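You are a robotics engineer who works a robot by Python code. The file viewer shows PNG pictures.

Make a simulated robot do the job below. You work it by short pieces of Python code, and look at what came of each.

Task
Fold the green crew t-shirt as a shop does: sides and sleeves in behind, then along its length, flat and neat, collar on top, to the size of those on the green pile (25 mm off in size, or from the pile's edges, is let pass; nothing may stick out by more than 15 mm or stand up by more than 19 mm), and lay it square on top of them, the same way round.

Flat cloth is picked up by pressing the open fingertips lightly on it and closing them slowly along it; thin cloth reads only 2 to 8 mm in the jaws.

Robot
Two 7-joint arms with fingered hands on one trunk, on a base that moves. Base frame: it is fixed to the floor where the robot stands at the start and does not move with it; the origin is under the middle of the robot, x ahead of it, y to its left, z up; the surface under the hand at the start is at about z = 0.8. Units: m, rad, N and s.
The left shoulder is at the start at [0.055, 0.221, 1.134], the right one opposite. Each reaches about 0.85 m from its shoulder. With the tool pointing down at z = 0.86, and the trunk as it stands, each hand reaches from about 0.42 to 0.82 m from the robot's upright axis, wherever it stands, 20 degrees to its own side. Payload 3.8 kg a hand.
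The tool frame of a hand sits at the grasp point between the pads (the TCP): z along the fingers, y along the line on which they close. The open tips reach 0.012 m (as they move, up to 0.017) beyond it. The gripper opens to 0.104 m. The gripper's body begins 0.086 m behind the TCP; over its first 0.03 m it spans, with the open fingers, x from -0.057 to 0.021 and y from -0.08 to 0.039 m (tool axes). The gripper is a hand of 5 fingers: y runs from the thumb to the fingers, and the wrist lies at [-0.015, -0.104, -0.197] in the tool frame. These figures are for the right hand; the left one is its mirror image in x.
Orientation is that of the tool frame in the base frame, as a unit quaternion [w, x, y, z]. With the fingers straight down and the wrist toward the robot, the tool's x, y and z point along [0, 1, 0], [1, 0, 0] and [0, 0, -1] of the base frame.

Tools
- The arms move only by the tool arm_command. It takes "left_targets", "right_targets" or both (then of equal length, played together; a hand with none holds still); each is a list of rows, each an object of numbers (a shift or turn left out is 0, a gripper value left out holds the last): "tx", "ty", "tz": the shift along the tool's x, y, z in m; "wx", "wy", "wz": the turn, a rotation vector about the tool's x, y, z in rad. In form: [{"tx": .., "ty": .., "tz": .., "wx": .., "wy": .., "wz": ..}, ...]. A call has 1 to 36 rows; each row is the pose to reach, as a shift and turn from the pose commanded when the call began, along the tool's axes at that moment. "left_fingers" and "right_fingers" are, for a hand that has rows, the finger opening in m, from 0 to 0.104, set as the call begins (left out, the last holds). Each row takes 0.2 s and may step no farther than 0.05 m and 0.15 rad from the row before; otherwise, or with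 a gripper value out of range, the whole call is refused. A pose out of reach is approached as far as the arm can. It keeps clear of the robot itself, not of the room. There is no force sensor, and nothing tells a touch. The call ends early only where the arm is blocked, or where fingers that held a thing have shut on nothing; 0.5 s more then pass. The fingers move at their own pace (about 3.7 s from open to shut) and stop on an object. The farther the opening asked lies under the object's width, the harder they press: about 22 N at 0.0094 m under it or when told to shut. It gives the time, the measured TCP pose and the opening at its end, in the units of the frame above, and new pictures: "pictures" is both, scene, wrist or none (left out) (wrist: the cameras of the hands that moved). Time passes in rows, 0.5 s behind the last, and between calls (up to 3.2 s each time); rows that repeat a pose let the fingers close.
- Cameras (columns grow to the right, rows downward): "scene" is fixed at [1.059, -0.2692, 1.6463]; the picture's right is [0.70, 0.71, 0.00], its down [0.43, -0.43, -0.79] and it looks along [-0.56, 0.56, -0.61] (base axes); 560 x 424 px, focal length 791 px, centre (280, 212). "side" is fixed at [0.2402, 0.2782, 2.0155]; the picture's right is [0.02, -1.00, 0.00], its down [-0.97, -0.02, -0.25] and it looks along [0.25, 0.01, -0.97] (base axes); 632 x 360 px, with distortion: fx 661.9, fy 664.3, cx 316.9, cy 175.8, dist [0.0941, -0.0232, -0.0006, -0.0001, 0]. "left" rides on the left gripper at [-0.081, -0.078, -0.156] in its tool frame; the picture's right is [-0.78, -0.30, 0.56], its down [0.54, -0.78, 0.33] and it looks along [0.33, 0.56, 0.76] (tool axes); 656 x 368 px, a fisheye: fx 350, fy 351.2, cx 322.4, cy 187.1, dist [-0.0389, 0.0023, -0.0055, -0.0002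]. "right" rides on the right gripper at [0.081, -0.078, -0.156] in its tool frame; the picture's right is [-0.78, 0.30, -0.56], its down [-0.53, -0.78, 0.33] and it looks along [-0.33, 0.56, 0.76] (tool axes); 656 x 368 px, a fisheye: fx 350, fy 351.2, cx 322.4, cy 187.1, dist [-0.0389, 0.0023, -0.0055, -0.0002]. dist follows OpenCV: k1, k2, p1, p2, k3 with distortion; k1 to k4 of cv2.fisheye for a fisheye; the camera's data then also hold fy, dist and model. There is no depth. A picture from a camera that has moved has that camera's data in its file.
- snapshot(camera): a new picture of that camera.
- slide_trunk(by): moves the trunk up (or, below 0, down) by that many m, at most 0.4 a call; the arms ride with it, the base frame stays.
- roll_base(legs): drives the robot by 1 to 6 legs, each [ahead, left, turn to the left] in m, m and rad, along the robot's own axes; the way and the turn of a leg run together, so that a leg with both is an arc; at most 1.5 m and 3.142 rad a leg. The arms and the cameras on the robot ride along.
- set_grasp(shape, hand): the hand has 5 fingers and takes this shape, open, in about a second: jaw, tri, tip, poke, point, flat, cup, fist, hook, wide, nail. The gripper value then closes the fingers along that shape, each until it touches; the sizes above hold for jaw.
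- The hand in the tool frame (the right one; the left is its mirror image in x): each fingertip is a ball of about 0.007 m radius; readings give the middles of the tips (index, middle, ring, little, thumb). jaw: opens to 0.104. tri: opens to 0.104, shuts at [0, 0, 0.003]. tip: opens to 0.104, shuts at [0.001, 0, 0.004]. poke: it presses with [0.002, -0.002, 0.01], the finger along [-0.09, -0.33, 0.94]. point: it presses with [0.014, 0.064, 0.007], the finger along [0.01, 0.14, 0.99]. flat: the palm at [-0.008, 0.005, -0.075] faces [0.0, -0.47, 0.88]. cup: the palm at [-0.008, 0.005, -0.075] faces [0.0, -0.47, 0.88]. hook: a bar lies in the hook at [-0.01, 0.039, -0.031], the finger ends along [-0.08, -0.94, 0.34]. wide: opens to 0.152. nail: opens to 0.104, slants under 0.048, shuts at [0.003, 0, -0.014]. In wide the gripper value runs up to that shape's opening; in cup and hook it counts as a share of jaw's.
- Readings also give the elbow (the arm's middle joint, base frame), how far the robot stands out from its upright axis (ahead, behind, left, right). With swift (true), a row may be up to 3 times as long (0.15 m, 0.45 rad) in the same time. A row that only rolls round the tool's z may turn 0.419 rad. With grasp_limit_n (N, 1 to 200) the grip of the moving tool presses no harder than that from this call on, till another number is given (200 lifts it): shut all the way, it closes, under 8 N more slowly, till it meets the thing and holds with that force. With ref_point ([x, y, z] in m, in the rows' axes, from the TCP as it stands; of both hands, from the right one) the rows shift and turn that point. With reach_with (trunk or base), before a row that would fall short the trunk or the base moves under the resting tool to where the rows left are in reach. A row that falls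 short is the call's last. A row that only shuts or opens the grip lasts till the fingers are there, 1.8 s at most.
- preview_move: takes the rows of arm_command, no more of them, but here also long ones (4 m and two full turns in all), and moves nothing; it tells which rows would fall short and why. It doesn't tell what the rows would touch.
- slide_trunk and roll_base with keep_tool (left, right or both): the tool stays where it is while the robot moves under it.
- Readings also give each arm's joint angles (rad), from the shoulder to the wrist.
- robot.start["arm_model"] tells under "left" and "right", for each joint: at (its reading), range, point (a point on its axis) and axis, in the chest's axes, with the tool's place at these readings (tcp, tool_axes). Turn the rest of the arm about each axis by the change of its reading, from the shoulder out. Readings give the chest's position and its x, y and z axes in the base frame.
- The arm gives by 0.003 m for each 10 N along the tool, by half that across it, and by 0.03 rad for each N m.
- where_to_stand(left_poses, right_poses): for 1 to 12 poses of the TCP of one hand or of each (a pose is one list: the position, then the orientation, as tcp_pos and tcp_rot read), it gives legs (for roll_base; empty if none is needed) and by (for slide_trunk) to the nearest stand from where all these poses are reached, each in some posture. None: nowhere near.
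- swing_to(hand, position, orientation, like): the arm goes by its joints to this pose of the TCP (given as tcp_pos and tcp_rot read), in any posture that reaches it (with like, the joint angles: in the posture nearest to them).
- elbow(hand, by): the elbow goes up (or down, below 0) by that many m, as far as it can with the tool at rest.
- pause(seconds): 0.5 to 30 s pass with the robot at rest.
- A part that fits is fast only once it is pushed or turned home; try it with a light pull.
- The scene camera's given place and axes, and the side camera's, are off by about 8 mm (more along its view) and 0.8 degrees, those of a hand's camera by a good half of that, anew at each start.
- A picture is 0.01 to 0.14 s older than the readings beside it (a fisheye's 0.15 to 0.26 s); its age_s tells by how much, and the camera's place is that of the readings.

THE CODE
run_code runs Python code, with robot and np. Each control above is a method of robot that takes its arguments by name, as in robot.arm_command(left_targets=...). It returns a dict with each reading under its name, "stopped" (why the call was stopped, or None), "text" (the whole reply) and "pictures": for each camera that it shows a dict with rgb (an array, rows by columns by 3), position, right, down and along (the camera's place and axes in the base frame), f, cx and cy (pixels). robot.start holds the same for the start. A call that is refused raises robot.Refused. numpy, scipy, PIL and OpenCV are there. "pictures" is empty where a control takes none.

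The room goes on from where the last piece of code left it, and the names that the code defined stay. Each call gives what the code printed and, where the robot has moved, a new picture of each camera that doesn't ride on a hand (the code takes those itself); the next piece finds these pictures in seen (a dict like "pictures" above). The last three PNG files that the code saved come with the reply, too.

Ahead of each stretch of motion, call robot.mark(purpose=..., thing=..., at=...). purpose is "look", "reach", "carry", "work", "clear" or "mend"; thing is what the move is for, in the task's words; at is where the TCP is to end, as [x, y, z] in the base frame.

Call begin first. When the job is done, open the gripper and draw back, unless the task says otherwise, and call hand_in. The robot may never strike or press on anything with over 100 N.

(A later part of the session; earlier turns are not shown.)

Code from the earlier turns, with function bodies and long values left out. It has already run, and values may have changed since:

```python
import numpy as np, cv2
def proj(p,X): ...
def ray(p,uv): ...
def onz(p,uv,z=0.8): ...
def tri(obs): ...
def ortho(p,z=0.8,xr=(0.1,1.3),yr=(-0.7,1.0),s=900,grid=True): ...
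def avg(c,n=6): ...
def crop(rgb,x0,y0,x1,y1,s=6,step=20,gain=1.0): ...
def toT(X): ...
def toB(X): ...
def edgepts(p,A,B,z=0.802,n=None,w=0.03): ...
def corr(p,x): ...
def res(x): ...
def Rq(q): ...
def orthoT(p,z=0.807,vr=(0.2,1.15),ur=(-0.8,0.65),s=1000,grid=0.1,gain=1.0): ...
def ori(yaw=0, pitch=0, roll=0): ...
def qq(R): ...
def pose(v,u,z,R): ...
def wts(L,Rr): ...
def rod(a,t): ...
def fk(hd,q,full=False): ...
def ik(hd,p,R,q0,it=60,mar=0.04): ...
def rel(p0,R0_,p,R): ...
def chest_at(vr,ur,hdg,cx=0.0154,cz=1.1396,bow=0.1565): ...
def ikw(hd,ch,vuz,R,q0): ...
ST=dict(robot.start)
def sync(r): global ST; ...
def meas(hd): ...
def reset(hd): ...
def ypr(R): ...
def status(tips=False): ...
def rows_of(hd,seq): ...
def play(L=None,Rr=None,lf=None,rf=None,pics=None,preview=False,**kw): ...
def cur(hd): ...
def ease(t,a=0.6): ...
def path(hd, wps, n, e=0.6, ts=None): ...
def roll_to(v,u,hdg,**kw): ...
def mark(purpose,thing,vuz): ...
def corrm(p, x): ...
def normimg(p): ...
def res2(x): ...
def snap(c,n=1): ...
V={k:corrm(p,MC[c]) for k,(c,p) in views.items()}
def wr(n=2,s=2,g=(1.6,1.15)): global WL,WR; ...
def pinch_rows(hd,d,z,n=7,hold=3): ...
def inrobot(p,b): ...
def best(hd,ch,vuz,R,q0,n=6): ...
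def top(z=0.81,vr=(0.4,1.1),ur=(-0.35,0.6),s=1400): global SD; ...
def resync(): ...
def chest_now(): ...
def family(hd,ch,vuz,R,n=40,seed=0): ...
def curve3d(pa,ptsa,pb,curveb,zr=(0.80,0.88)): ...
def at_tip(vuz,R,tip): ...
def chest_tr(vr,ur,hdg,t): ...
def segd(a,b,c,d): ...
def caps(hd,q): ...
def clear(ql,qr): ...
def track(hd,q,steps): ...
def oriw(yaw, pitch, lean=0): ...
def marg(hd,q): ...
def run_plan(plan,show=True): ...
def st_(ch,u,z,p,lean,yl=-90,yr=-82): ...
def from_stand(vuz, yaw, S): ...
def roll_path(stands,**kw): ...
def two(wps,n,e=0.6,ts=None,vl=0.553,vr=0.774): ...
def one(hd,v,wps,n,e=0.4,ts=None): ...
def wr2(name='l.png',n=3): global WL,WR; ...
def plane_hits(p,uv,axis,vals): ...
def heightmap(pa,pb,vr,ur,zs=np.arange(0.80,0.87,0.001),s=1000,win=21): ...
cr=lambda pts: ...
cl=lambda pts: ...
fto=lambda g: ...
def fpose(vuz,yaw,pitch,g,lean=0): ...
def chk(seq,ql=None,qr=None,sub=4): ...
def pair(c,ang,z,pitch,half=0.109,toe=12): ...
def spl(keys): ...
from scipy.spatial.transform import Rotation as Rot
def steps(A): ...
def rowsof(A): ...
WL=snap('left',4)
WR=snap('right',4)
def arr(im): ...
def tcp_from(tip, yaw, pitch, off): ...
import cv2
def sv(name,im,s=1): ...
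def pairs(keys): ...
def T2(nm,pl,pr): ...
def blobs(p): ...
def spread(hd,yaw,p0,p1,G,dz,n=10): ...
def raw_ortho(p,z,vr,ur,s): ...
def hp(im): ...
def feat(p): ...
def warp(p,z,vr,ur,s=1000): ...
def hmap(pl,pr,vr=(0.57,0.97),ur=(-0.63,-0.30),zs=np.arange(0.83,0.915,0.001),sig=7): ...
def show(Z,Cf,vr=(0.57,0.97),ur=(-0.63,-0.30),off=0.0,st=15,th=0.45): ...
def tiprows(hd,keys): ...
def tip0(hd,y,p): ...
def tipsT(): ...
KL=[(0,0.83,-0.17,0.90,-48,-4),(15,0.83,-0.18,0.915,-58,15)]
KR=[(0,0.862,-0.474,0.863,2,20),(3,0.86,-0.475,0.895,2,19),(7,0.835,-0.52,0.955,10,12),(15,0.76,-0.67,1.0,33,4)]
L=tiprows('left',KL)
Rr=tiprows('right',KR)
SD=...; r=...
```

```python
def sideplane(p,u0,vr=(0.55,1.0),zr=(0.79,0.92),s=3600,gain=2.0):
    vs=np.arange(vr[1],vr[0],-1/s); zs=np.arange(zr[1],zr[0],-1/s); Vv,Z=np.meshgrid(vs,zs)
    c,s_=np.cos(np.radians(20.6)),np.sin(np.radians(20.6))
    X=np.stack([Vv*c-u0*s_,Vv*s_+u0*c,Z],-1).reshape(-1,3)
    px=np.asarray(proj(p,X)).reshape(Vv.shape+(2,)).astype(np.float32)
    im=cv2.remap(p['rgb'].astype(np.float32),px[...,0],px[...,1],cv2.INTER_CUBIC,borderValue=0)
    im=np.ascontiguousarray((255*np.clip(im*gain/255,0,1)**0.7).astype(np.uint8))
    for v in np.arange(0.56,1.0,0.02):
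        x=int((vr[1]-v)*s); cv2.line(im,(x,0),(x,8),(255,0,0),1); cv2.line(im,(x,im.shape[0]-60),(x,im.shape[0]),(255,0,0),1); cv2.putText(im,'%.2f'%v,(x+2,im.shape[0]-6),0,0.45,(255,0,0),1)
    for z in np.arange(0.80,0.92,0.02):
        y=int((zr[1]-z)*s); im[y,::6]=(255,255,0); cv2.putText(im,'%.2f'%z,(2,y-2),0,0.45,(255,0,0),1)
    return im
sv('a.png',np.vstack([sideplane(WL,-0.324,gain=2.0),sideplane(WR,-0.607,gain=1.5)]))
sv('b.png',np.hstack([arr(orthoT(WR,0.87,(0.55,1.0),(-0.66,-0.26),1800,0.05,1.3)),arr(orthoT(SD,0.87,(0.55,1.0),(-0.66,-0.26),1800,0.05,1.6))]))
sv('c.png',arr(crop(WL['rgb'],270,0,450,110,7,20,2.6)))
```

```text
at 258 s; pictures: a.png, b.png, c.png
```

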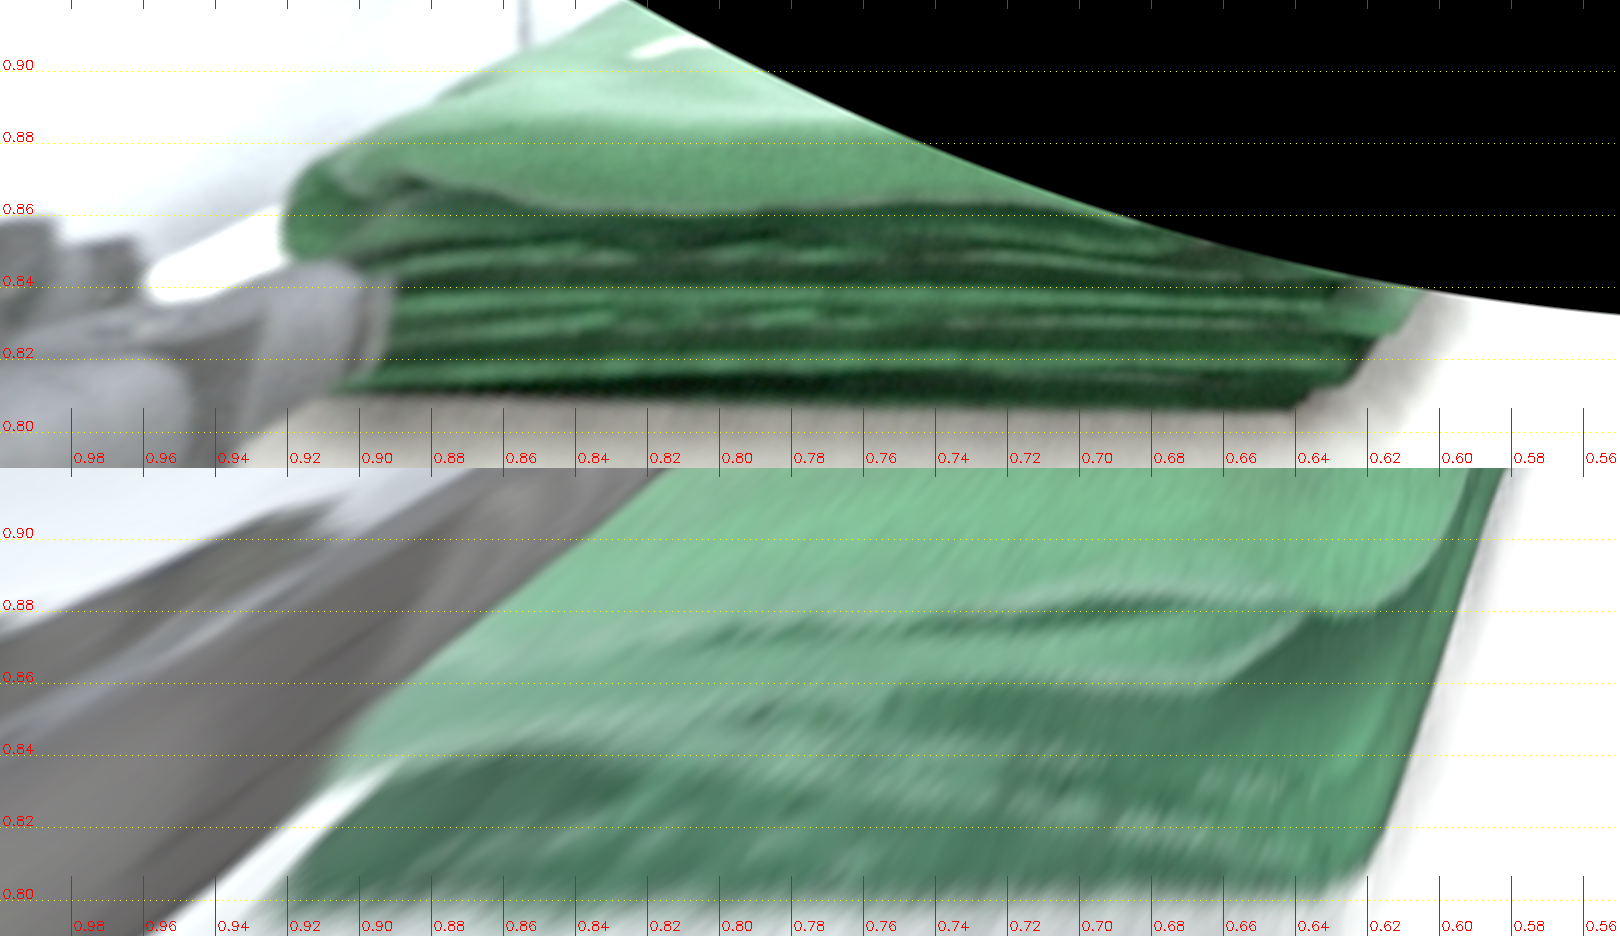

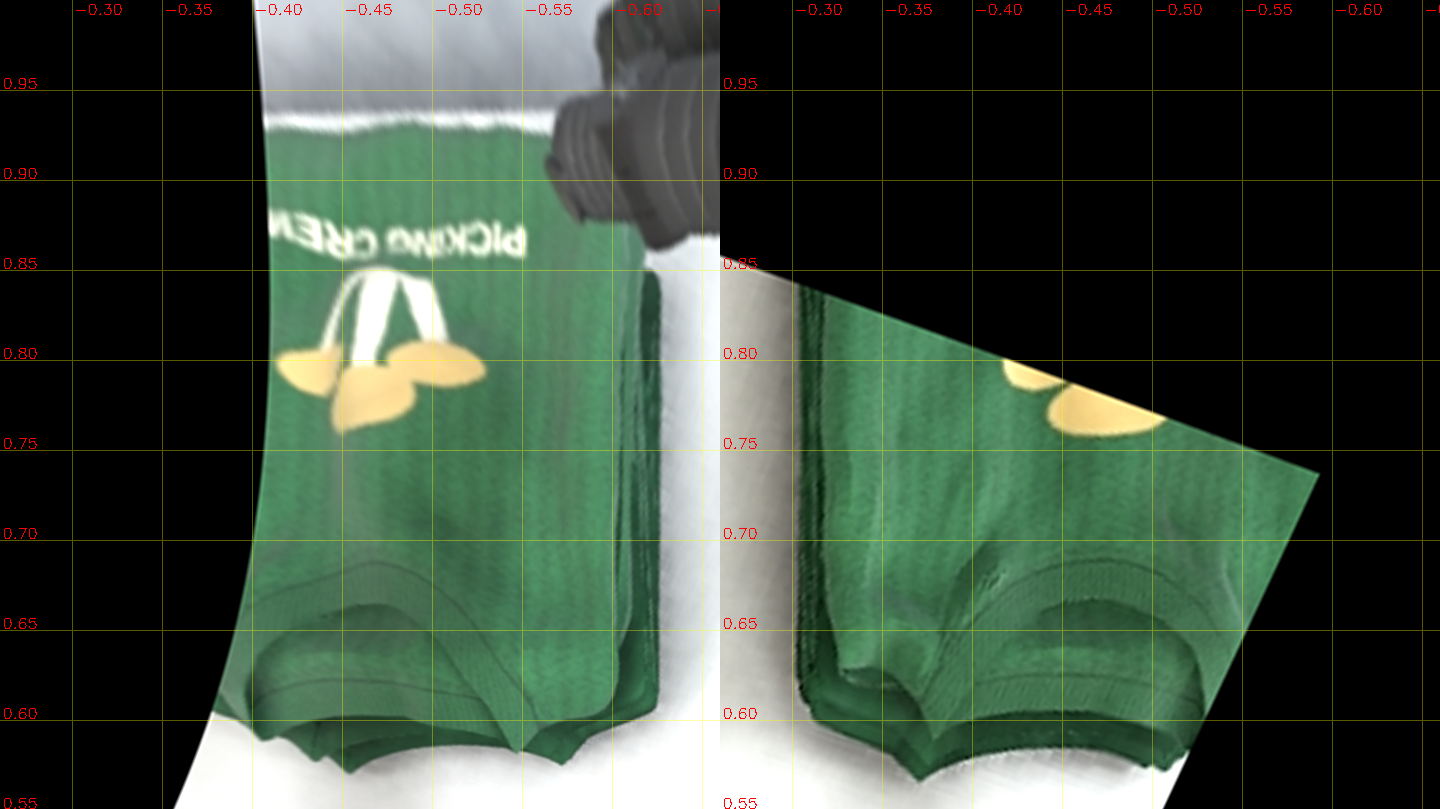

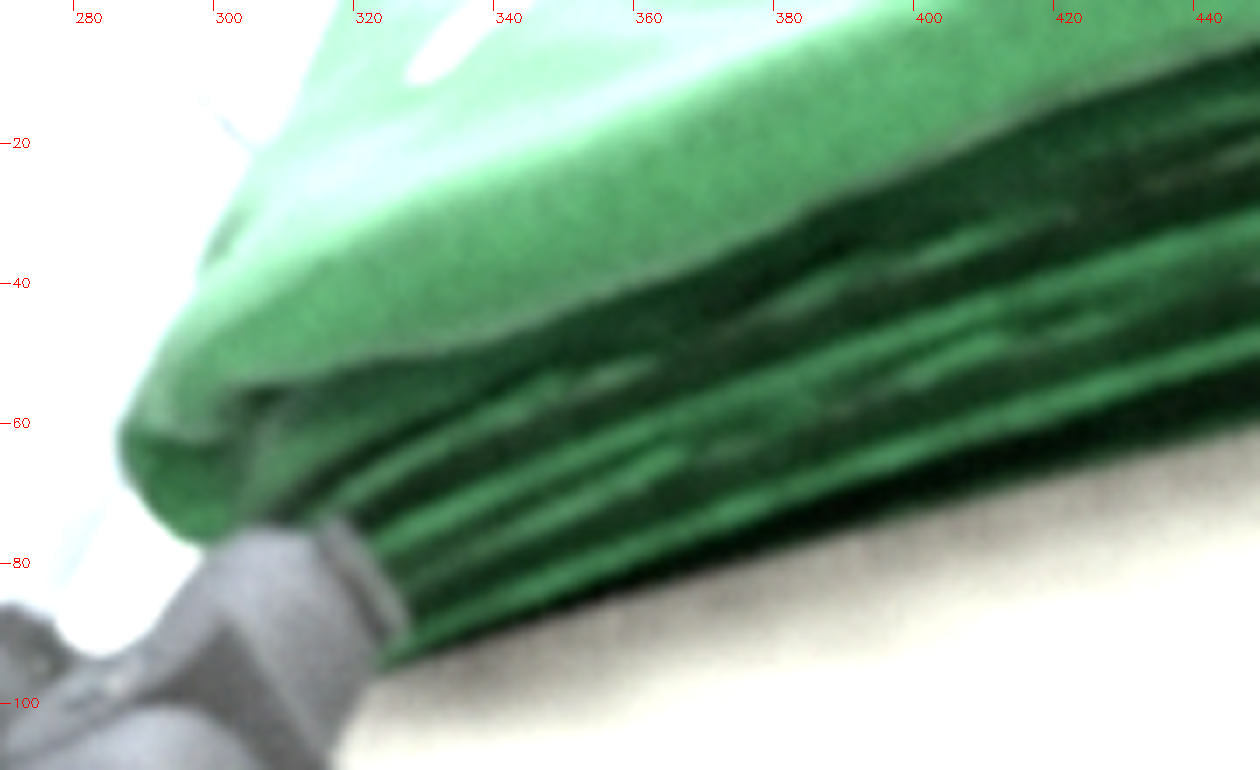

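```python
sv('a.png',np.vstack([sideplane(V['l10'],-0.333,gain=2.2),sideplane(V['l11'],-0.333,gain=2.0)]))
def hmap2(pl,pr,dv=0.0,vr=(0.57,0.97),ur=(-0.63,-0.30),zs=np.arange(0.84,0.91,0.001),sig=9):
    fl,fr=feat(pl),feat(pr); C=[]
    for z in zs:
        a,oa,_=warp(fl,z,vr,ur); b,ob,_=warp(fr,z,(vr[0]+dv,vr[1]+dv),ur)
        n=min(len(a),len(b)); a,b,oa,ob=a[:n],b[:n],oa[:n],ob[:n]
        G=lambda x: cv2.GaussianBlur(x.astype(np.float32),(0,0),sig)
        c=G(a*b)/np.sqrt(G(a*a)*G(b*b)+1e-4); C.append(c*(oa&ob))
    C=np.array(C); return zs[C.argmax(0)],C.max(0)
best=None
for dv in (-0.002,0,0.002,0.004):
    Z,Cf=hmap2(WR,SD,dv); sc=Cf[Cf>0].mean(); print(dv,sc)
    if best is None or sc>best[0]: best=(sc,Z,Cf)
show(best[1],best[2],th=0.4)
sv('b.png',arr(crop(WR['rgb'],20,0,350,220,4,20,1.6)))
```

```text
-0.002 0.30913922
0 0.34077194
0.002 0.407207
0.004 0.3764433
      -305 -320 -335 -350 -365 -380 -395 -410 -425 -440 -455 -470 -485 -500 -515 -530 -545 -560 -575 -590 -605 -620
0.965    .    .    .    .    .    .    .    .    .    .    .    .    .    .    .    .    .    .    .    .    .    .
0.950    .    .    .    .    .    .    .    .    .    .    .    .    .    .    .    .    .    .    .    .    .    .
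0.935    .    .    .    .    .    .    .    .    .    .    .    .    .    .    .    .    .    .    .    .    .    .
0.920    .    .    .    .    .    .    .    .    .    .    .    .    .    .    .    .    .    .    .    .    .    .
0.905    .    .    .    .    .    .    .    .    .    .    .    .    .    .    .    .    .    .    .    .    .    .
0.890    .    .    .    .    .    .    .    .    .    .    .    .    .    .    .    .    .    .    .    .    .    .
0.875    .    .    .    .    .    .    .    .    .    .    .    .    .    .    .    .    .    .    .    .    .    .
0.860    .    .    .    .    .    .    .    .    .    .    .    .    .    .    .    .    .    .    .    .    .    .
0.845    .    .    .    .    .    .    .    .    .    .    .    .    .    .    .    .    .    .    .    .    .    .
0.830    .    .    .    .    .    .    .    .    .    .    .    .    .    .    .    .    .    .    .    .    .    .
0.815    .    .    .    .    .    .    .    .    .    .    .    .    .    .    .    .    .    .    .    .    .    .
0.800    .    .    .    .    .    .    .    .    .    .   40    .    .    .    .    .    .    .    .    .    .    .
0.785    .    .    .    .    .    .   44   44   69   70    .    .    .    .    .    .    .    .    .    .    .    .
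0.770    .    .    .    .    .    .   44   43   68   69    .    .    .    .    .    .    .    .    .    .    .    .
0.755    .    .    .    .    .    .    .    .   67   67    .   84   85   84    .    .    .    .    .    .    .    .
0.740    .    .    .    .    .    .   45   44   67   75   84   84   84    .    .    .    .   70    .    .    .    .
0.725    .    .    .    .    .    .   44   43   67   92   84   83   83    .    .   72   70   69    .    .    .    .
0.710    .    .    .    .    .    .    .   52    .   92   84   61   82    .    .   71   69   68   68    .    .    .
0.695    .    .    .    .    .    .    .    .   68   67   68   71   82   81    .   80   67   66    .    .    .    .
0.680    .    .    .    .    .    .    .    .   68   68   68   71   80   80    .    .    .    .    .    .    .    .
0.665    .    .    .    .    .    .    .    .    .   68   68   69   77   79   79    .    .    .    .    .    .    .
0.650    .    .    .    .    .    .    .   76   75   69   68   77   77   79   79   78    .    .    .    .    .    .
0.635    .    .    .    .    .   57    .   76   75   71   75   76   76   77   79   78    .    .    .    .    .    .
0.620    .    .    .    .    .    .    .    .   62   59   72   75   75    .    .    .    .    .    .    .    .    .
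0.605    .    .    .    .    .    .   49   49   49   55   70   66   63   63    .    .    .    .    .    .    .    .
0.590    .    .    .    .    .    .    .   50    .    .   78   40   63   62    .    .    .    .    .    .    .    .
0.575    .    .    .    .    .    .    .   41    .   78   40   40   40   40    .    .    .    .    .    .    .    .
at 258 s; pictures: a.png, b.png
```

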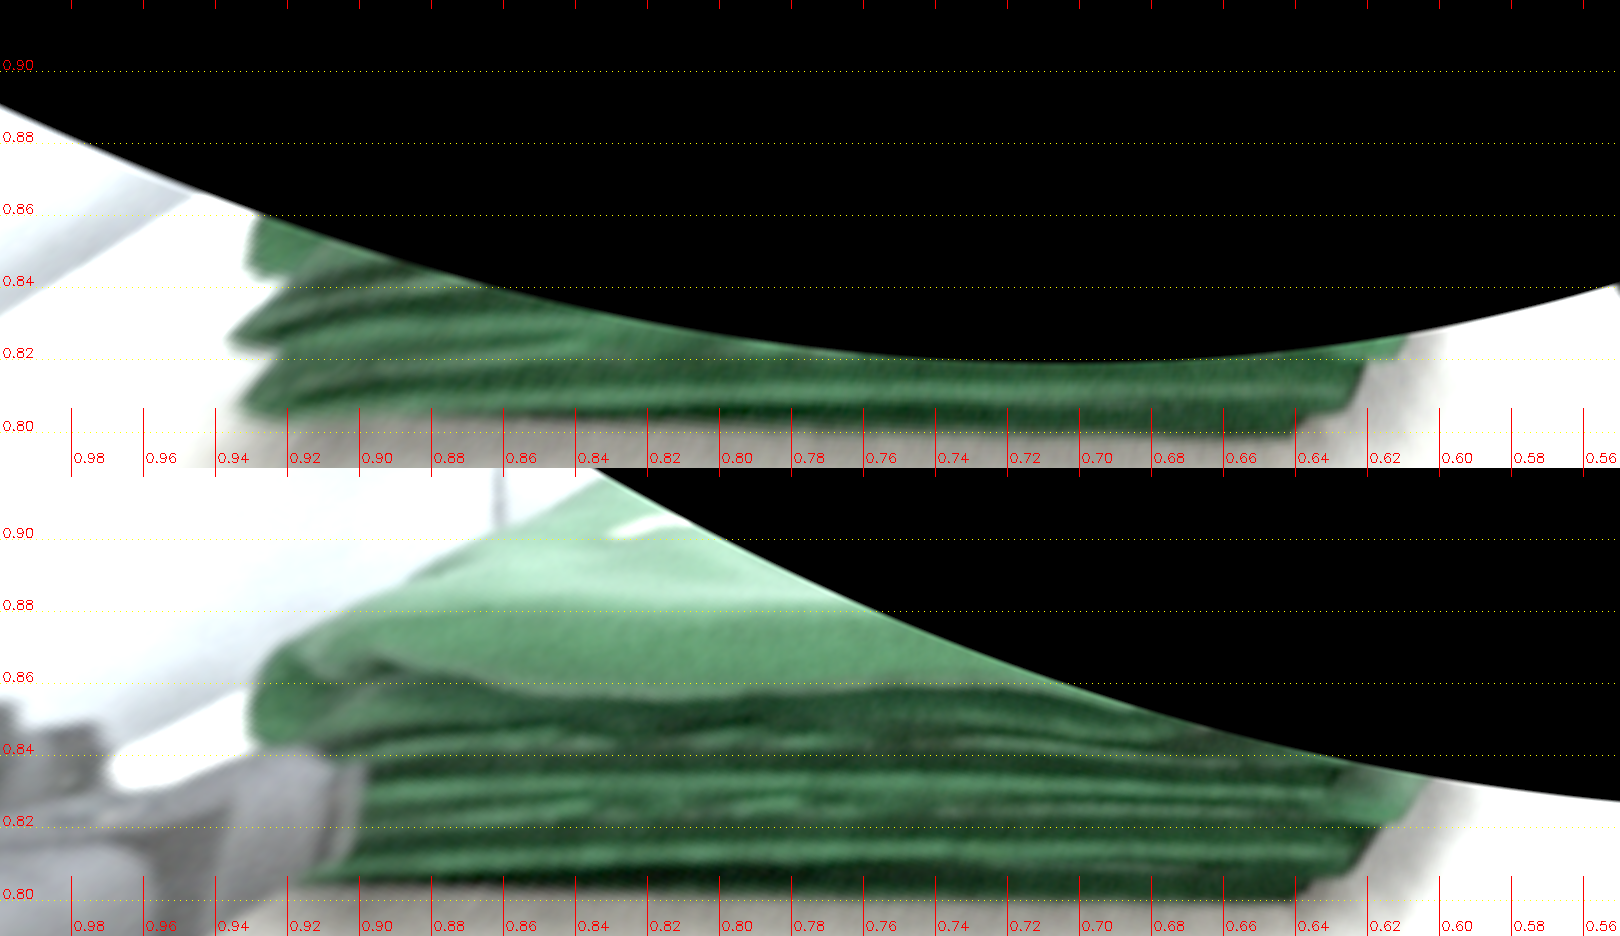

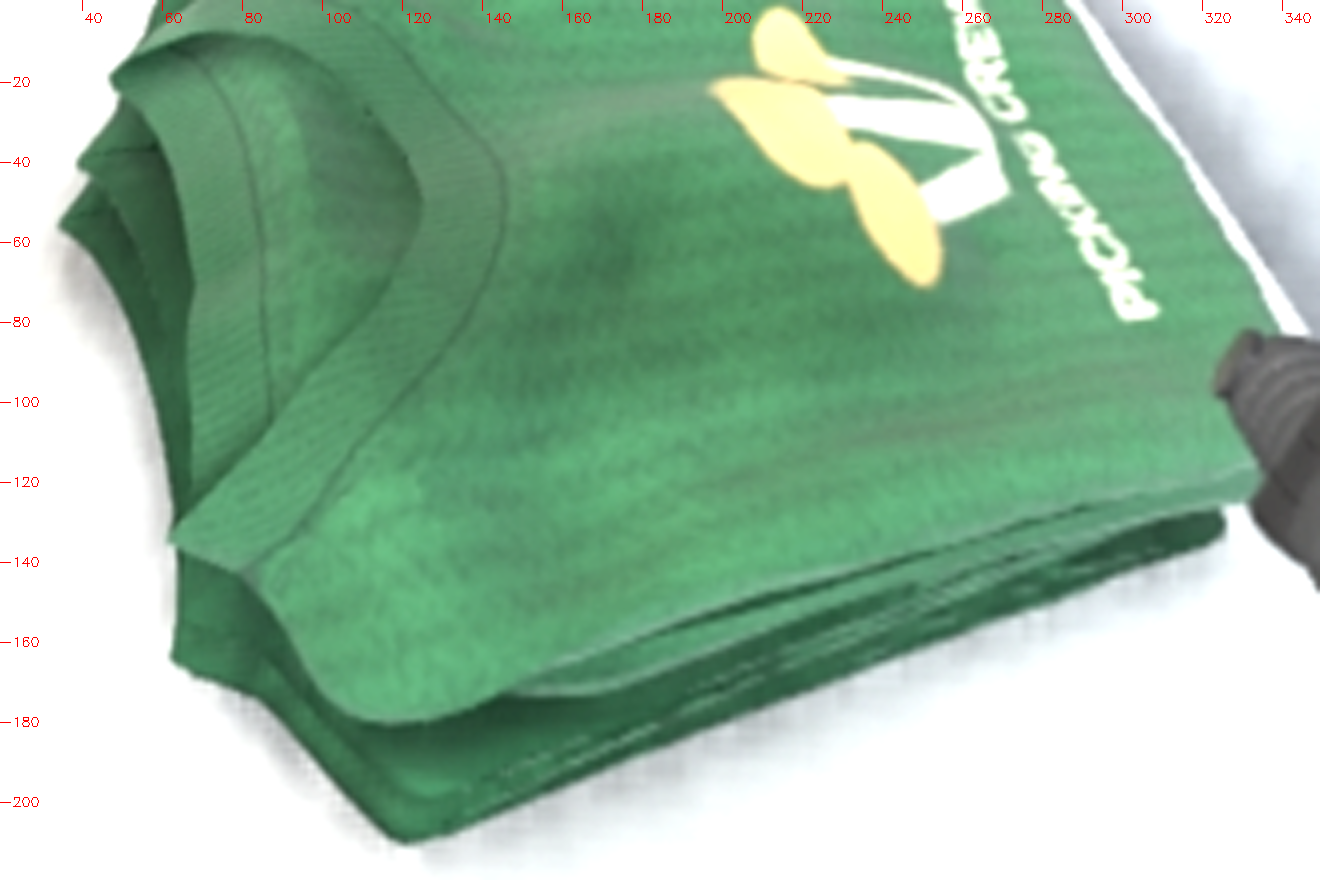

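```python
vr=(0.57,0.97); ur=(-0.63,-0.30)
best=None
for dv in (-0.005,-0.004,-0.003,-0.002):
    Z,Cf=hmap2(V['l9'],V['r9'],dv,zs=np.arange(0.855,0.895,0.001),sig=7); sc=Cf[Cf>0].mean(); print(dv,round(sc,3))
    if best is None or sc>best[0]: best=(sc,Z,Cf,dv)
Z9,C9,dv9=best[1:]; print('before the pat'); show(Z9,C9,th=0.45)
W=(C9>0.45).astype(np.float32); Z9m=cv2.medianBlur(Z9.astype(np.float32),5)
Z9s=(cv2.GaussianBlur(Z9m*W,(0,0),3)+0.872*1e-3)/(cv2.GaussianBlur(W,(0,0),3)+1e-3)
f9=feat(V['r9']); vs=np.arange(vr[1]+dv9,vr[0]+dv9,-1/1000)
Zp=np.pad(Z9s,((0,max(0,len(vs)-len(Z9s))),(0,0)),mode='edge')[:len(vs)]
T9,o9,_=warp(f9,Zp,(vr[0]+dv9,vr[1]+dv9),ur)
f11=feat(V['r11']); best=None; zs=np.arange(0.855,0.90,0.001)
for dv in (-0.008,-0.006,-0.004,-0.002,0,0.002):
    C=[]
    for z in zs:
        b,ob,_=warp(f11,z,(vr[0]+dv,vr[1]+dv),ur); n=min(len(T9),len(b)); a_=T9[:n]; b=b[:n]
        G=lambda x: cv2.GaussianBlur(x.astype(np.float32),(0,0),7)
        C.append(G(a_*b)/np.sqrt(G(a_*a_)*G(b*b)+1e-4)*(o9[:n]&ob[:n]))
    C=np.array(C); Cf=C.max(0); sc=Cf[Cf>0].mean(); print(dv,round(sc,3))
    if best is None or sc>best[0]: best=(sc,zs[C.argmax(0)],Cf)
print('after'); show(best[1],best[2],th=0.45)
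```

```text
-0.005 0.539
-0.004 0.605
-0.003 0.647
-0.002 0.632
before the pat
      -305 -320 -335 -350 -365 -380 -395 -410 -425 -440 -455 -470 -485 -500 -515 -530 -545 -560 -575 -590 -605 -620
0.965    .    .    .    .    .    .    .    .   73   73   73   73   74   64    .    .    .    .    .    .    .    .
0.950    .    .    .    .    .    .    .    .   76   76   75   74   74   69    .    .    .    .    .    .    .    .
0.935    .    .    .    .    .    .    .    .   83   81   79   77   83    .    .    .    .    .    .    .    .    .
0.920    .    .    .    .    .    .    .    .   83   94   92   89   88    .    .    .    .    .    .    .    .    .
0.905    .    .    .    .    .    .    .    .   79   75   74    .   81   81    .    .    .    .    .    .    .    .
0.890    .    .    .    .    .    .    .   75   73   73   85   83   82   79   58    .    .    .    .    .    .    .
0.875    .    .    .    .    .    .   57   74   72   72   80   83   81   77   76   59    .    .    .    .    .    .
0.860    .    .    .    .    .    .   56   73   72   80   82   84   79   76   75   59    .    .    .    .    .    .
0.845    .    .    .    .    .   55   71   71   85   82   84   86   83   77   75    .    .    .    .    .    .    .
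0.830    .    .    .    .    .    .   69   84   84   81   85   86   83   78   76   73   57    .    .    .    .    .
0.815    .    .    .    .   55   69   69   84   79   80   83   85   83   78   76   73    .    .    .    .    .    .
0.800    .    .    .    .   55   69   82   77   77   79   82   84   83   80   77   73   71    .    .    .    .    .
0.785    .    .    .    .   55   69   83   75   75   75   80   84   84   83   79   75    .    .    .    .    .    .
0.770    .    .    .   57   55   69   72   74   73   71   72   86   85   84   82   78    .    .    .    .    .    .
0.755    .    .    .   57   70   70   84   73   72   69   73   82   86   84   80   77    .    .   66    .    .    .
0.740    .    .   59   73   70   70   72   73   70   69    .   83   84   82   65    .   68   65   67    .    .    .
0.725    .    .   55   55   68   56   71   72   68   68    .   65   83   66    .   70   66   65   65   70    .    .
0.710    .    .    .   70   65   78   68   69   68   67    .   63   82   64   74   92   79   64   64   69    .    .
0.695    .   63    .    .   62   63   65   68   69   67   69   76   81   78   74   90   64   63   63    .    .   57
0.680    .   61    .   60   60   74    .   76   70   68   68   73   76   77   75   58   63    .   57    .    .   55
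0.665    .    .    .    .    .    .    .    .   71   67   67   70   74   76   76    .    .    .   57   56    .    .
0.650    .    .    .    .    .    .    .    .    .    .   65   67   71    .    .    .    .    .    .    .    .    .
0.635    .    .    .    .    .    .    .    .    .    .    .    .    .    .    .    .    .    .    .    .    .    .
0.620    .    .    .    .    .    .    .    .    .    .    .    .    .    .    .    .    .    .    .    .    .    .
0.605    .    .    .    .    .    .    .    .    .    .    .    .    .    .    .    .    .    .    .    .    .    .
0.590    .    .    .    .    .    .    .    .    .    .    .    .    .    .    .    .    .    .    .    .    .    .
0.575    .    .    .    .    .    .    .    .    .    .    .    .    .    .    .    .    .    .    .    .    .    .
-0.008 0.457
-0.006 0.472
-0.004 0.48
-0.002 0.486
0 0.473
0.002 0.435
after
      -305 -320 -335 -350 -365 -380 -395 -410 -425 -440 -455 -470 -485 -500 -515 -530 -545 -560 -575 -590 -605 -620
0.965    .    .    .    .    .    .    .    .    .    .    .    .    .    .    .    .   87    .    .    .   86    .
0.950    .    .    .    .    .    .    .    .    .   63   63   95    .    .   55   56    .   65    .   56    .    .
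0.935    .    .    .    .    .    .    .    .   62   63   63   64    .    .    .    .    .    .    .    .    .   70
0.920    .    .    .    .    .    .    .    .    .    .    .    .    .    .    .    .    .    .    .    .    .   73
0.905    .    .    .    .    .    .    .    .    .   71   83    .    .   68    .    .    .   95    .    .    .    .
0.890    .    .    .    .    .    .    .    .   69   67    .   63    .   65    .    .    .    .    .    .    .    .
0.875    .    .    .    .    .    .    .    .   68   65   63   63   64    .   66   56    .    .    .    .    .    .
0.860    .    .    .    .    .    .    .    .   68    .    .   66   64   64    .    .    .   75   61    .    .    .
0.845    .    .    .    .    .    .    .    .    .   69   58    .    .   69   70   69   70   74    .    .    .    .
0.830    .    .    .    .    .    .    .    .    .   68   55   76   77   76   73   70   71   74   96    .    .    .
0.815    .    .    .    .    .    .    .    .   67   67   89   79   79   79   77   87   89   74   59   85    .    .
0.800    .    .    .    .    .    .    .   68   67    .   80   81   82   80   77   75   74   92   94    .   66    .
0.785    .    .    .    .    .    .    .   68   67   69   95   81   83   83   82   80   78   75    .   84   68    .
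0.770    .    .    .    .    .    .    .   68   66   68    .    .   85   86   84   82   56   77    .    .    .    .
0.755    .    .    .    .    .    .    .   67   66   79    .   84   86   86   84   83   57   78   60    .    .    .
0.740    .    .    .    .    .    .    .    .   67   67    .    .   86   85   81   80   77   77   59    .    .    .
0.725    .    .    .    .    .    .    .   69   66    .    .    .   85   99   77   76   75   74   97    .    .   55
0.710    .    .    .    .    .    .    .    .    .    .    .    .   84   98    .   76   74   73   55   86    .    .
0.695    .    .    .    .    .    .    .    .   68   68    .    .   83   83   78   76   73   73   75   81   82    .
0.680    .    .    .    .    .    .    .    .   72   69   70   76   82   83   81   77   72   70   71   76   81    .
0.665    .    .    .    .    .    .    .    .   73   71   70   72   78   81   81   81   96   71   71   73    .    .
0.650    .    .    .    .    .    .    .    .    .    .   69    .   74   77   77   80   80   75   74   74    .    .
0.635    .    .    .    .    .    .    .    .    .    .    .    .    .    .   76   76   80   79   75   73    .    .
0.620    .    .    .    .    .    .    .    .    .    .    .    .    .    .    .   75   75    .    .    .    .    .
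0.605    .    .    .    .    .    .    .    .    .    .    .    .    .    .    .    .    .    .    .    .    .    .
0.590    .    .    .    .    .    .    .    .    .    .    .    .    .    .    .    .    .    .    .    .    .    .
0.575    .    .    .    .    .    .    .    .    .    .    .    .    .    .    .    .    .    .    .    .    .    .
at 258 s; pictures: none, as the robot has not moved
```

```python
KR=[(0,0.76,-0.67,1.0,33,4),(6,0.757,-0.55,0.95,58,15),(11,0.755,-0.472,0.905,75,22),(17,0.755,-0.466,0.8625,76,22),(18,0.755,-0.466,0.8615,76,22)]
Rr=tiprows('right',KR); print(Rr[-1][0])
r=play(None,Rr,preview=True); print(r['text'][:300])
if 'short' not in r['text']:
    mark('work','folded green crew t-shirt: pat the ridge flat',tuple(Rr[-1][0]))
    r=play(None,Rr); status(); tipsT(); wr()
```

```text
[ 0.724  -0.5495  0.803 ]
every row is in reach
every row is in reach
right fingertips at the last pose, as now bent (base frame): [[0.849, -0.185, 0.862], [0.871, -0.171, 0.86], [0.893, -0.179, 0.861], [0.918, -0.201, 0.864], [0.826, -0.233, 0.868]]
left meas [ 0.7684 -0.1032  0.8689] ypr [-58.   14.8  -0.7] gap 0.0961 | cmd [ 0.7726 -0.1035  0.8663] [-58.  15.   0.]
right meas [ 0.7217 -0.5532  0.8064] ypr [76.  22.   0.2] gap 0.0961 | cmd [ 0.724  -0.5495  0.803 ] [76. 22.  0.]
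base [ 0.0901 -0.3599] -6.4 t 261.6 stopped None
left [[0.8058, -0.1831, 0.916], [0.8298, -0.1796, 0.9147], [0.8417, -0.1598, 0.9161], [0.8479, -0.1273, 0.9218], [0.7576, -0.1596, 0.9285]]
right [[0.7294, -0.4732, 0.8663], [0.755, -0.4665, 0.8657], [0.7725, -0.4816, 0.8654], [0.7889, -0.511, 0.8694], [0.6914, -0.5092, 0.8712]]
at 262 s; pictures: scene, side, l.png, r.png
```

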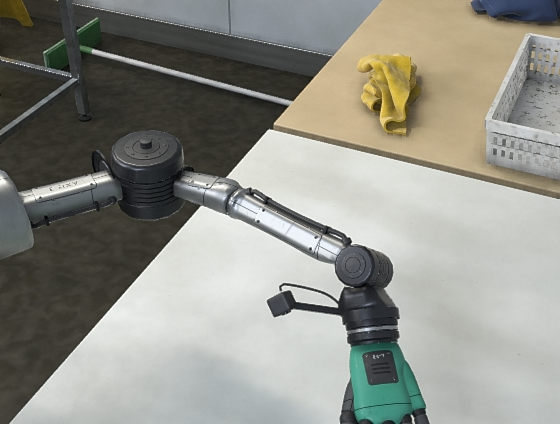

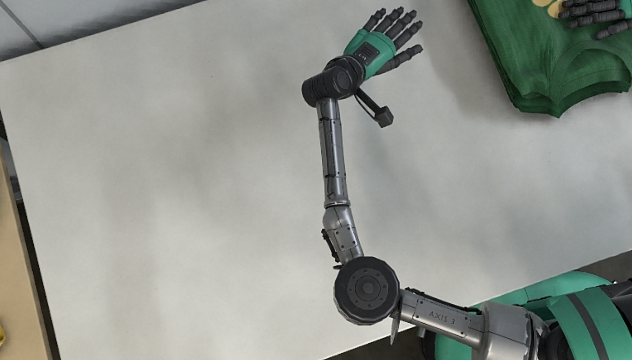

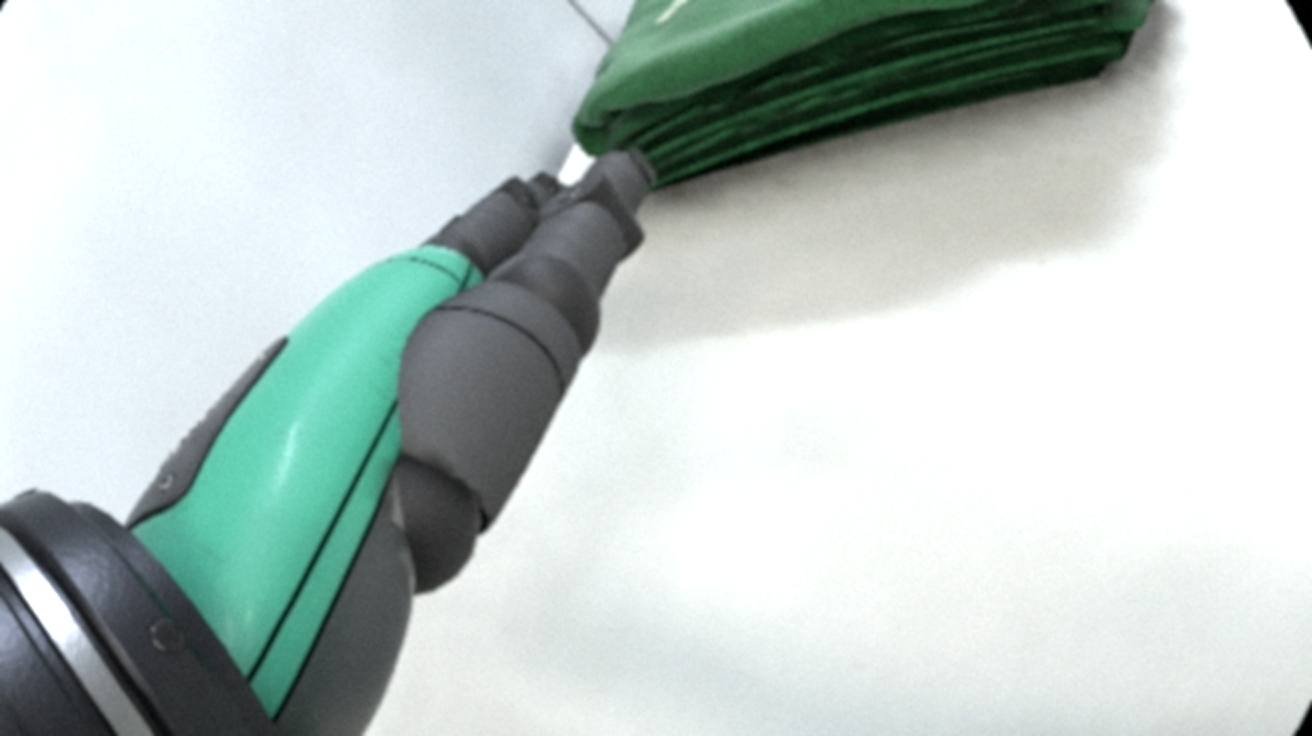

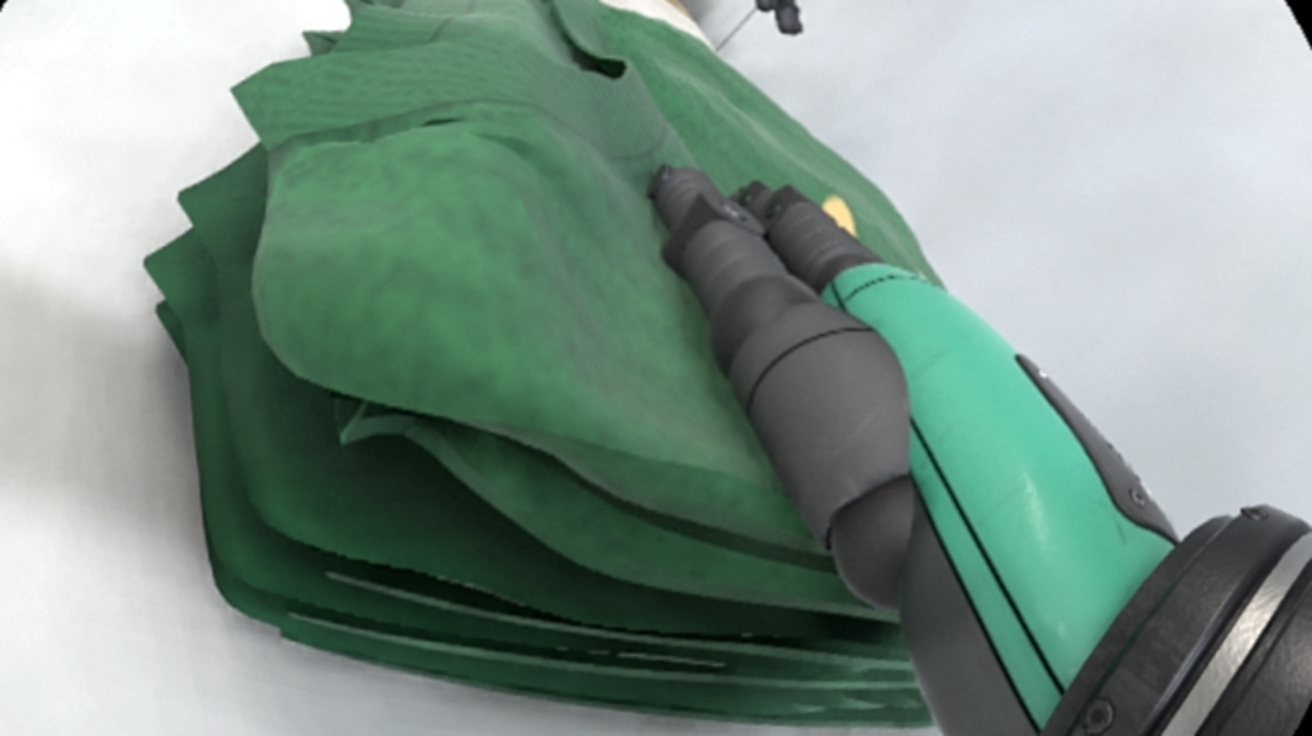

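```python
KR=[(0,0.755,-0.466,0.8615,76,22),(3,0.753,-0.468,0.893,76,22),(6,0.71,-0.50,0.91,76,21),(10,0.657,-0.535,0.895,76,21),(16,0.655,-0.535,0.8575,76,21),(17,0.655,-0.535,0.857,76,21)]
KL=[(0,0.83,-0.18,0.915,-58,15),(3,0.80,-0.22,0.92,-61,16),(6,0.73,-0.31,0.92,-68,19),(10,0.654,-0.385,0.897,-76,21),(16,0.652,-0.387,0.8575,-76,21),(17,0.652,-0.387,0.857,-76,21)]
L=tiprows('left',KL); Rr=tiprows('right',KR); print(L[-1][0],Rr[-1][0])
r=play(L,Rr,preview=True); print(r['text'][:400])
if 'short' not in r['text']:
    mark('work','folded green crew t-shirt: press the shoulder corners flat',tuple(L[-1][0]))
    r=play(L,Rr); status(); tipsT(); wr()
```

```text
[ 0.6227 -0.3006  0.7983] [ 0.6238 -0.6194  0.8001]
every row is in reach
every row is in reach
left fingertips at the last pose, as now bent (base frame): [[0.722, -0.137, 0.858], [0.746, -0.133, 0.857], [0.758, -0.113, 0.858], [0.763, -0.079, 0.861], [0.672, -0.115, 0.866]]
right fingertips at the last pose, as now bent (base frame): [[0.78, -0.285, 0.859], [0.8, -0.272, 0.857], [0.824, -0.279, 0.857], [0.849, -0.301, 0.862], [0.757, -0.334, 0.865]]
left meas [ 0.618  -0.3001  0.8027] ypr [-75.8  20.9  -0.3] gap 0.0961 | cmd [ 0.6227 -0.3006  0.7983] [-76.  21.   0.]
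right meas [ 0.6218 -0.6229  0.8035] ypr [76.1 20.9  0.2] gap 0.0000 | cmd [ 0.6238 -0.6194  0.8001] [76. 21.  0.]
base [ 0.0901 -0.3599] -6.4 t 267.1 stopped None
left [[0.6276, -0.3824, 0.8588], [0.6518, -0.3871, 0.8595], [0.6694, -0.3716, 0.8598], [0.6845, -0.3416, 0.8623], [0.5885, -0.3443, 0.8662]]
right [[0.6311, -0.5422, 0.8618], [0.6542, -0.5369, 0.8606], [0.6731, -0.5507, 0.8605], [0.6895, -0.581, 0.8638], [0.5907, -0.5789, 0.8672]]
at 267 s; pictures: scene, side, l.png, r.png
```

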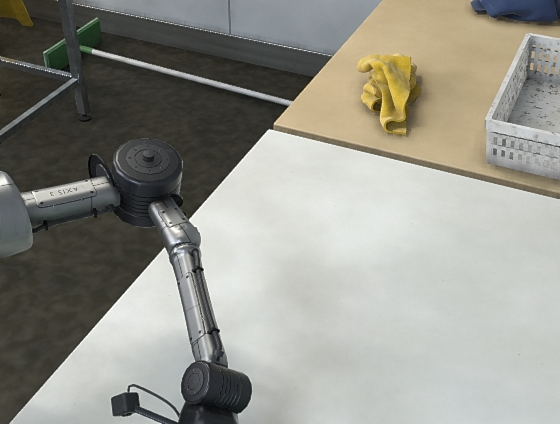

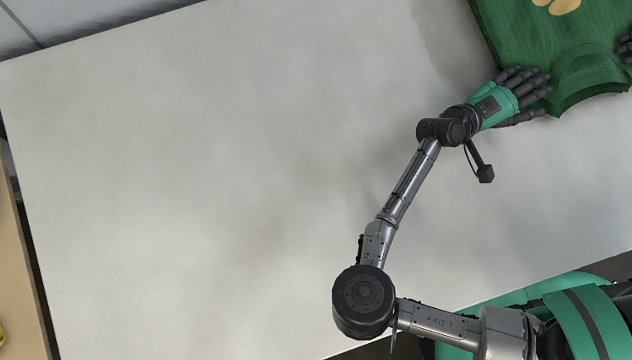

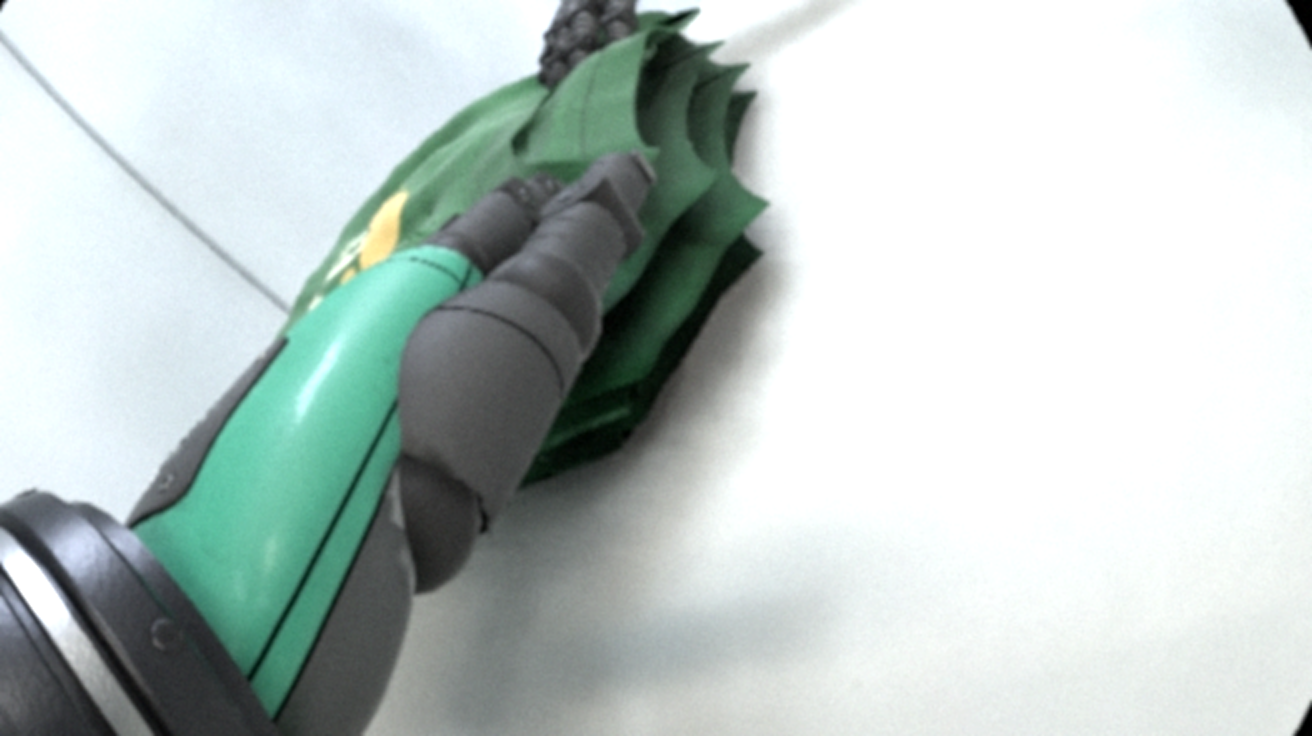

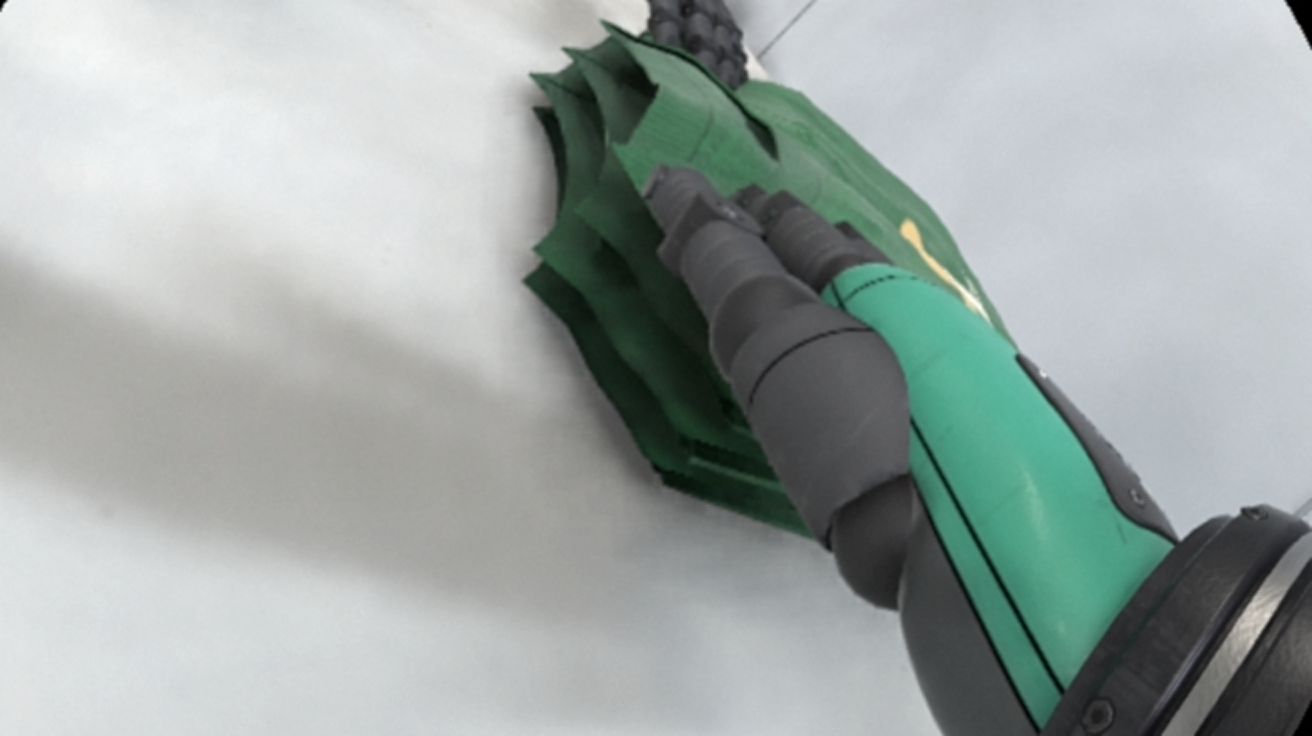

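```python
KR=[(0,0.655,-0.535,0.857,76,21),(3,0.655,-0.537,0.89,76,21),(8,0.675,-0.575,0.965,58,12),(15,0.72,-0.615,1.025,33,0)]
KL=[(0,0.652,-0.387,0.857,-76,21),(3,0.652,-0.385,0.89,-76,21),(8,0.673,-0.35,0.965,-58,12),(15,0.72,-0.315,1.025,-33,0)]
L=tiprows('left',KL); Rr=tiprows('right',KR); print(L[-1][0],Rr[-1][0])
r=play(L,Rr,preview=True); print(r['text'][:100])
if 'short' not in r['text']:
    mark('clear','folded green crew t-shirt on the pile',tuple(L[-1][0]))
    r=play(L,Rr); status(); wr(12); SD=snap('side',8); V['l12']=WL; V['r12']=WR; V['side12']=SD
    print(np.round(toT(WL['position']),3),np.round(toT(WR['position']),3))
    a=arr(orthoT(WL,0.87,(0.55,1.0),(-0.66,-0.26),1800,0.05,1.5)); b=arr(orthoT(WR,0.87,(0.55,1.0),(-0.66,-0.26),1800,0.05,1.2)); sv('a.png',np.hstack([a,b]))
    best=None
    for dv in (-0.004,-0.002,0,0.002):
        Z,Cf=hmap2(WL,WR,dv,zs=np.arange(0.855,0.895,0.001),sig=7); sc=Cf[Cf>0].mean(); print(dv,round(sc,3))
        if best is None or sc>best[0]: best=(sc,Z,Cf,dv)
    Z12,C12,dv12=best[1:]; show(Z12,C12,th=0.5)
```

```text
[ 0.6286 -0.2668  1.0031] [ 0.6267 -0.6612  1.0049]
every row is in reach
every row is in reach
left fingertips at the last pose, as now bent (base frame): [[0.772, -0.061, 1
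left meas [ 0.6262 -0.2666  1.0065] ypr [-32.9  -0.2  -0.3] gap 0.0961 | cmd [ 0.6286 -0.2668  1.0031] [-33.  -0.   0.]
right meas [ 0.6258 -0.6635  1.0076] ypr [32.9 -0.4 -0.4] gap 0.0000 | cmd [ 0.6267 -0.6612  1.0049] [33. -0.  0.]
base [ 0.0901 -0.3599] -6.4 t 271.2 stopped None
[ 0.521 -0.293  1.163] [ 0.519 -0.634  1.163]
-0.004 0.55
-0.002 0.573
0 0.512
0.002 0.457
      -305 -320 -335 -350 -365 -380 -395 -410 -425 -440 -455 -470 -485 -500 -515 -530 -545 -560 -575 -590 -605 -620
0.965    .    .    .    .    .   85   86   55   55   55   55   55   55   55   55   86   86    .    .    .    .    .
0.950    .    .    .    .    .    .    .   57   57   55   56   56   57   58   57   62    .    .    .    .    .    .
0.935    .    .    .    .    .    .    .   67   67   56   56   67   68   67   68   70    .    .    .    .    .    .
0.920    .    .    .    .    .    .    .   70   77   68   67   67   78   79   81   81    .    .    .    .    .    .
0.905    .    .    .   55   55    .    .    .   88   79   67   66   92   89   90   87    .    .    .    .    .    .
0.890    .    .    .   55   55    .   64    .   90   89   77   65   65    .   93    .    .    .    .    .    .    .
0.875    .    .    .    .    .   62    .    .   90   63   63   65   64   63    .    .    .    .    .    .    .    .
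0.860    .    .    .    .    .    .    .    .    .   64   65   67   69   65    .    .    .    .    .    .    .    .
0.845    .    .    .    .    .    .    .    .    .   66    .   72   71   68    .    .    .    .    .    .    .    .
0.830    .    .    .    .    .    .    .    .   66   66   71   73   72   71   88   68    .   67    .    .    .    .
0.815    .    .    .   58   55   66    .    .   66   65   70   73   72   72   71   68   66   66   58    .    .    .
0.800    .    .    .   57   67   65   76   71   70   65   71   72   73   73   72   71   88   66    .    .    .    .
0.785    .    .    .    .   66   76   87   70   67   62   65   72   74   75   74   72   67   66   57    .    .    .
0.770    .    .    .   67   66   67   58   70    .   61   62   71   75   76   75   74   89   67   58    .    .    .
0.755    .    .    .   68   67   68   79   80    .   61   63   72   75   74   74   72   58   67   58    .    .    .
0.740    .    .    .   69   68   79   80   89   88   61    .   75   75   73   72   58   68   67   57    .    .    .
0.725    .    .    .   69   68   79   60   58    .   61   82    .   73   83   70   57   66   66   68    .    .    .
0.710    .    .    .    .   78   89   58   58    .   95   73    .   71   70   69   68   67   66   66    .    .    .
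0.695    .    .    .    .   61    .    .   57    .   62   62   59   71    .   67   66   66    .    .   62    .    .
0.680    .    .    .    .   59    .   66   67   64   62   62   65   72   73    .   75   63    .   58    .    .    .
0.665    .    .    .    .    .    .   63   65   65   63   60   61   74   74    .    .    .   60    .   69    .    .
0.650    .    .    .    .    .    .   62   64   64   63    .    .   68   74   73    .    .    .   64    .    .    .
0.635    .    .    .    .    .    .    .   62   63   65   67   68   69   69   69   70    .   65    .    .    .    .
0.620    .    .    .    .   55    .   60   59   57   57   67   68   69   66   65   64   61    .    .    .    .    .
0.605   55    .    .   87    .    .    .   55   55   58   60   58   57   56   55   60    .    .    .    .    .    .
0.590    .    .    .    .    .    .    .    .    .    .    .   55   55    .   55    .    .    .    .    .    .    .
0.575    .    .   55   56   75    .    .    .   93    .   55   55   55   93   68   55   62    .   80    .    .    .
at 271 s; pictures: scene, side, l.png, r.png, a.png
```

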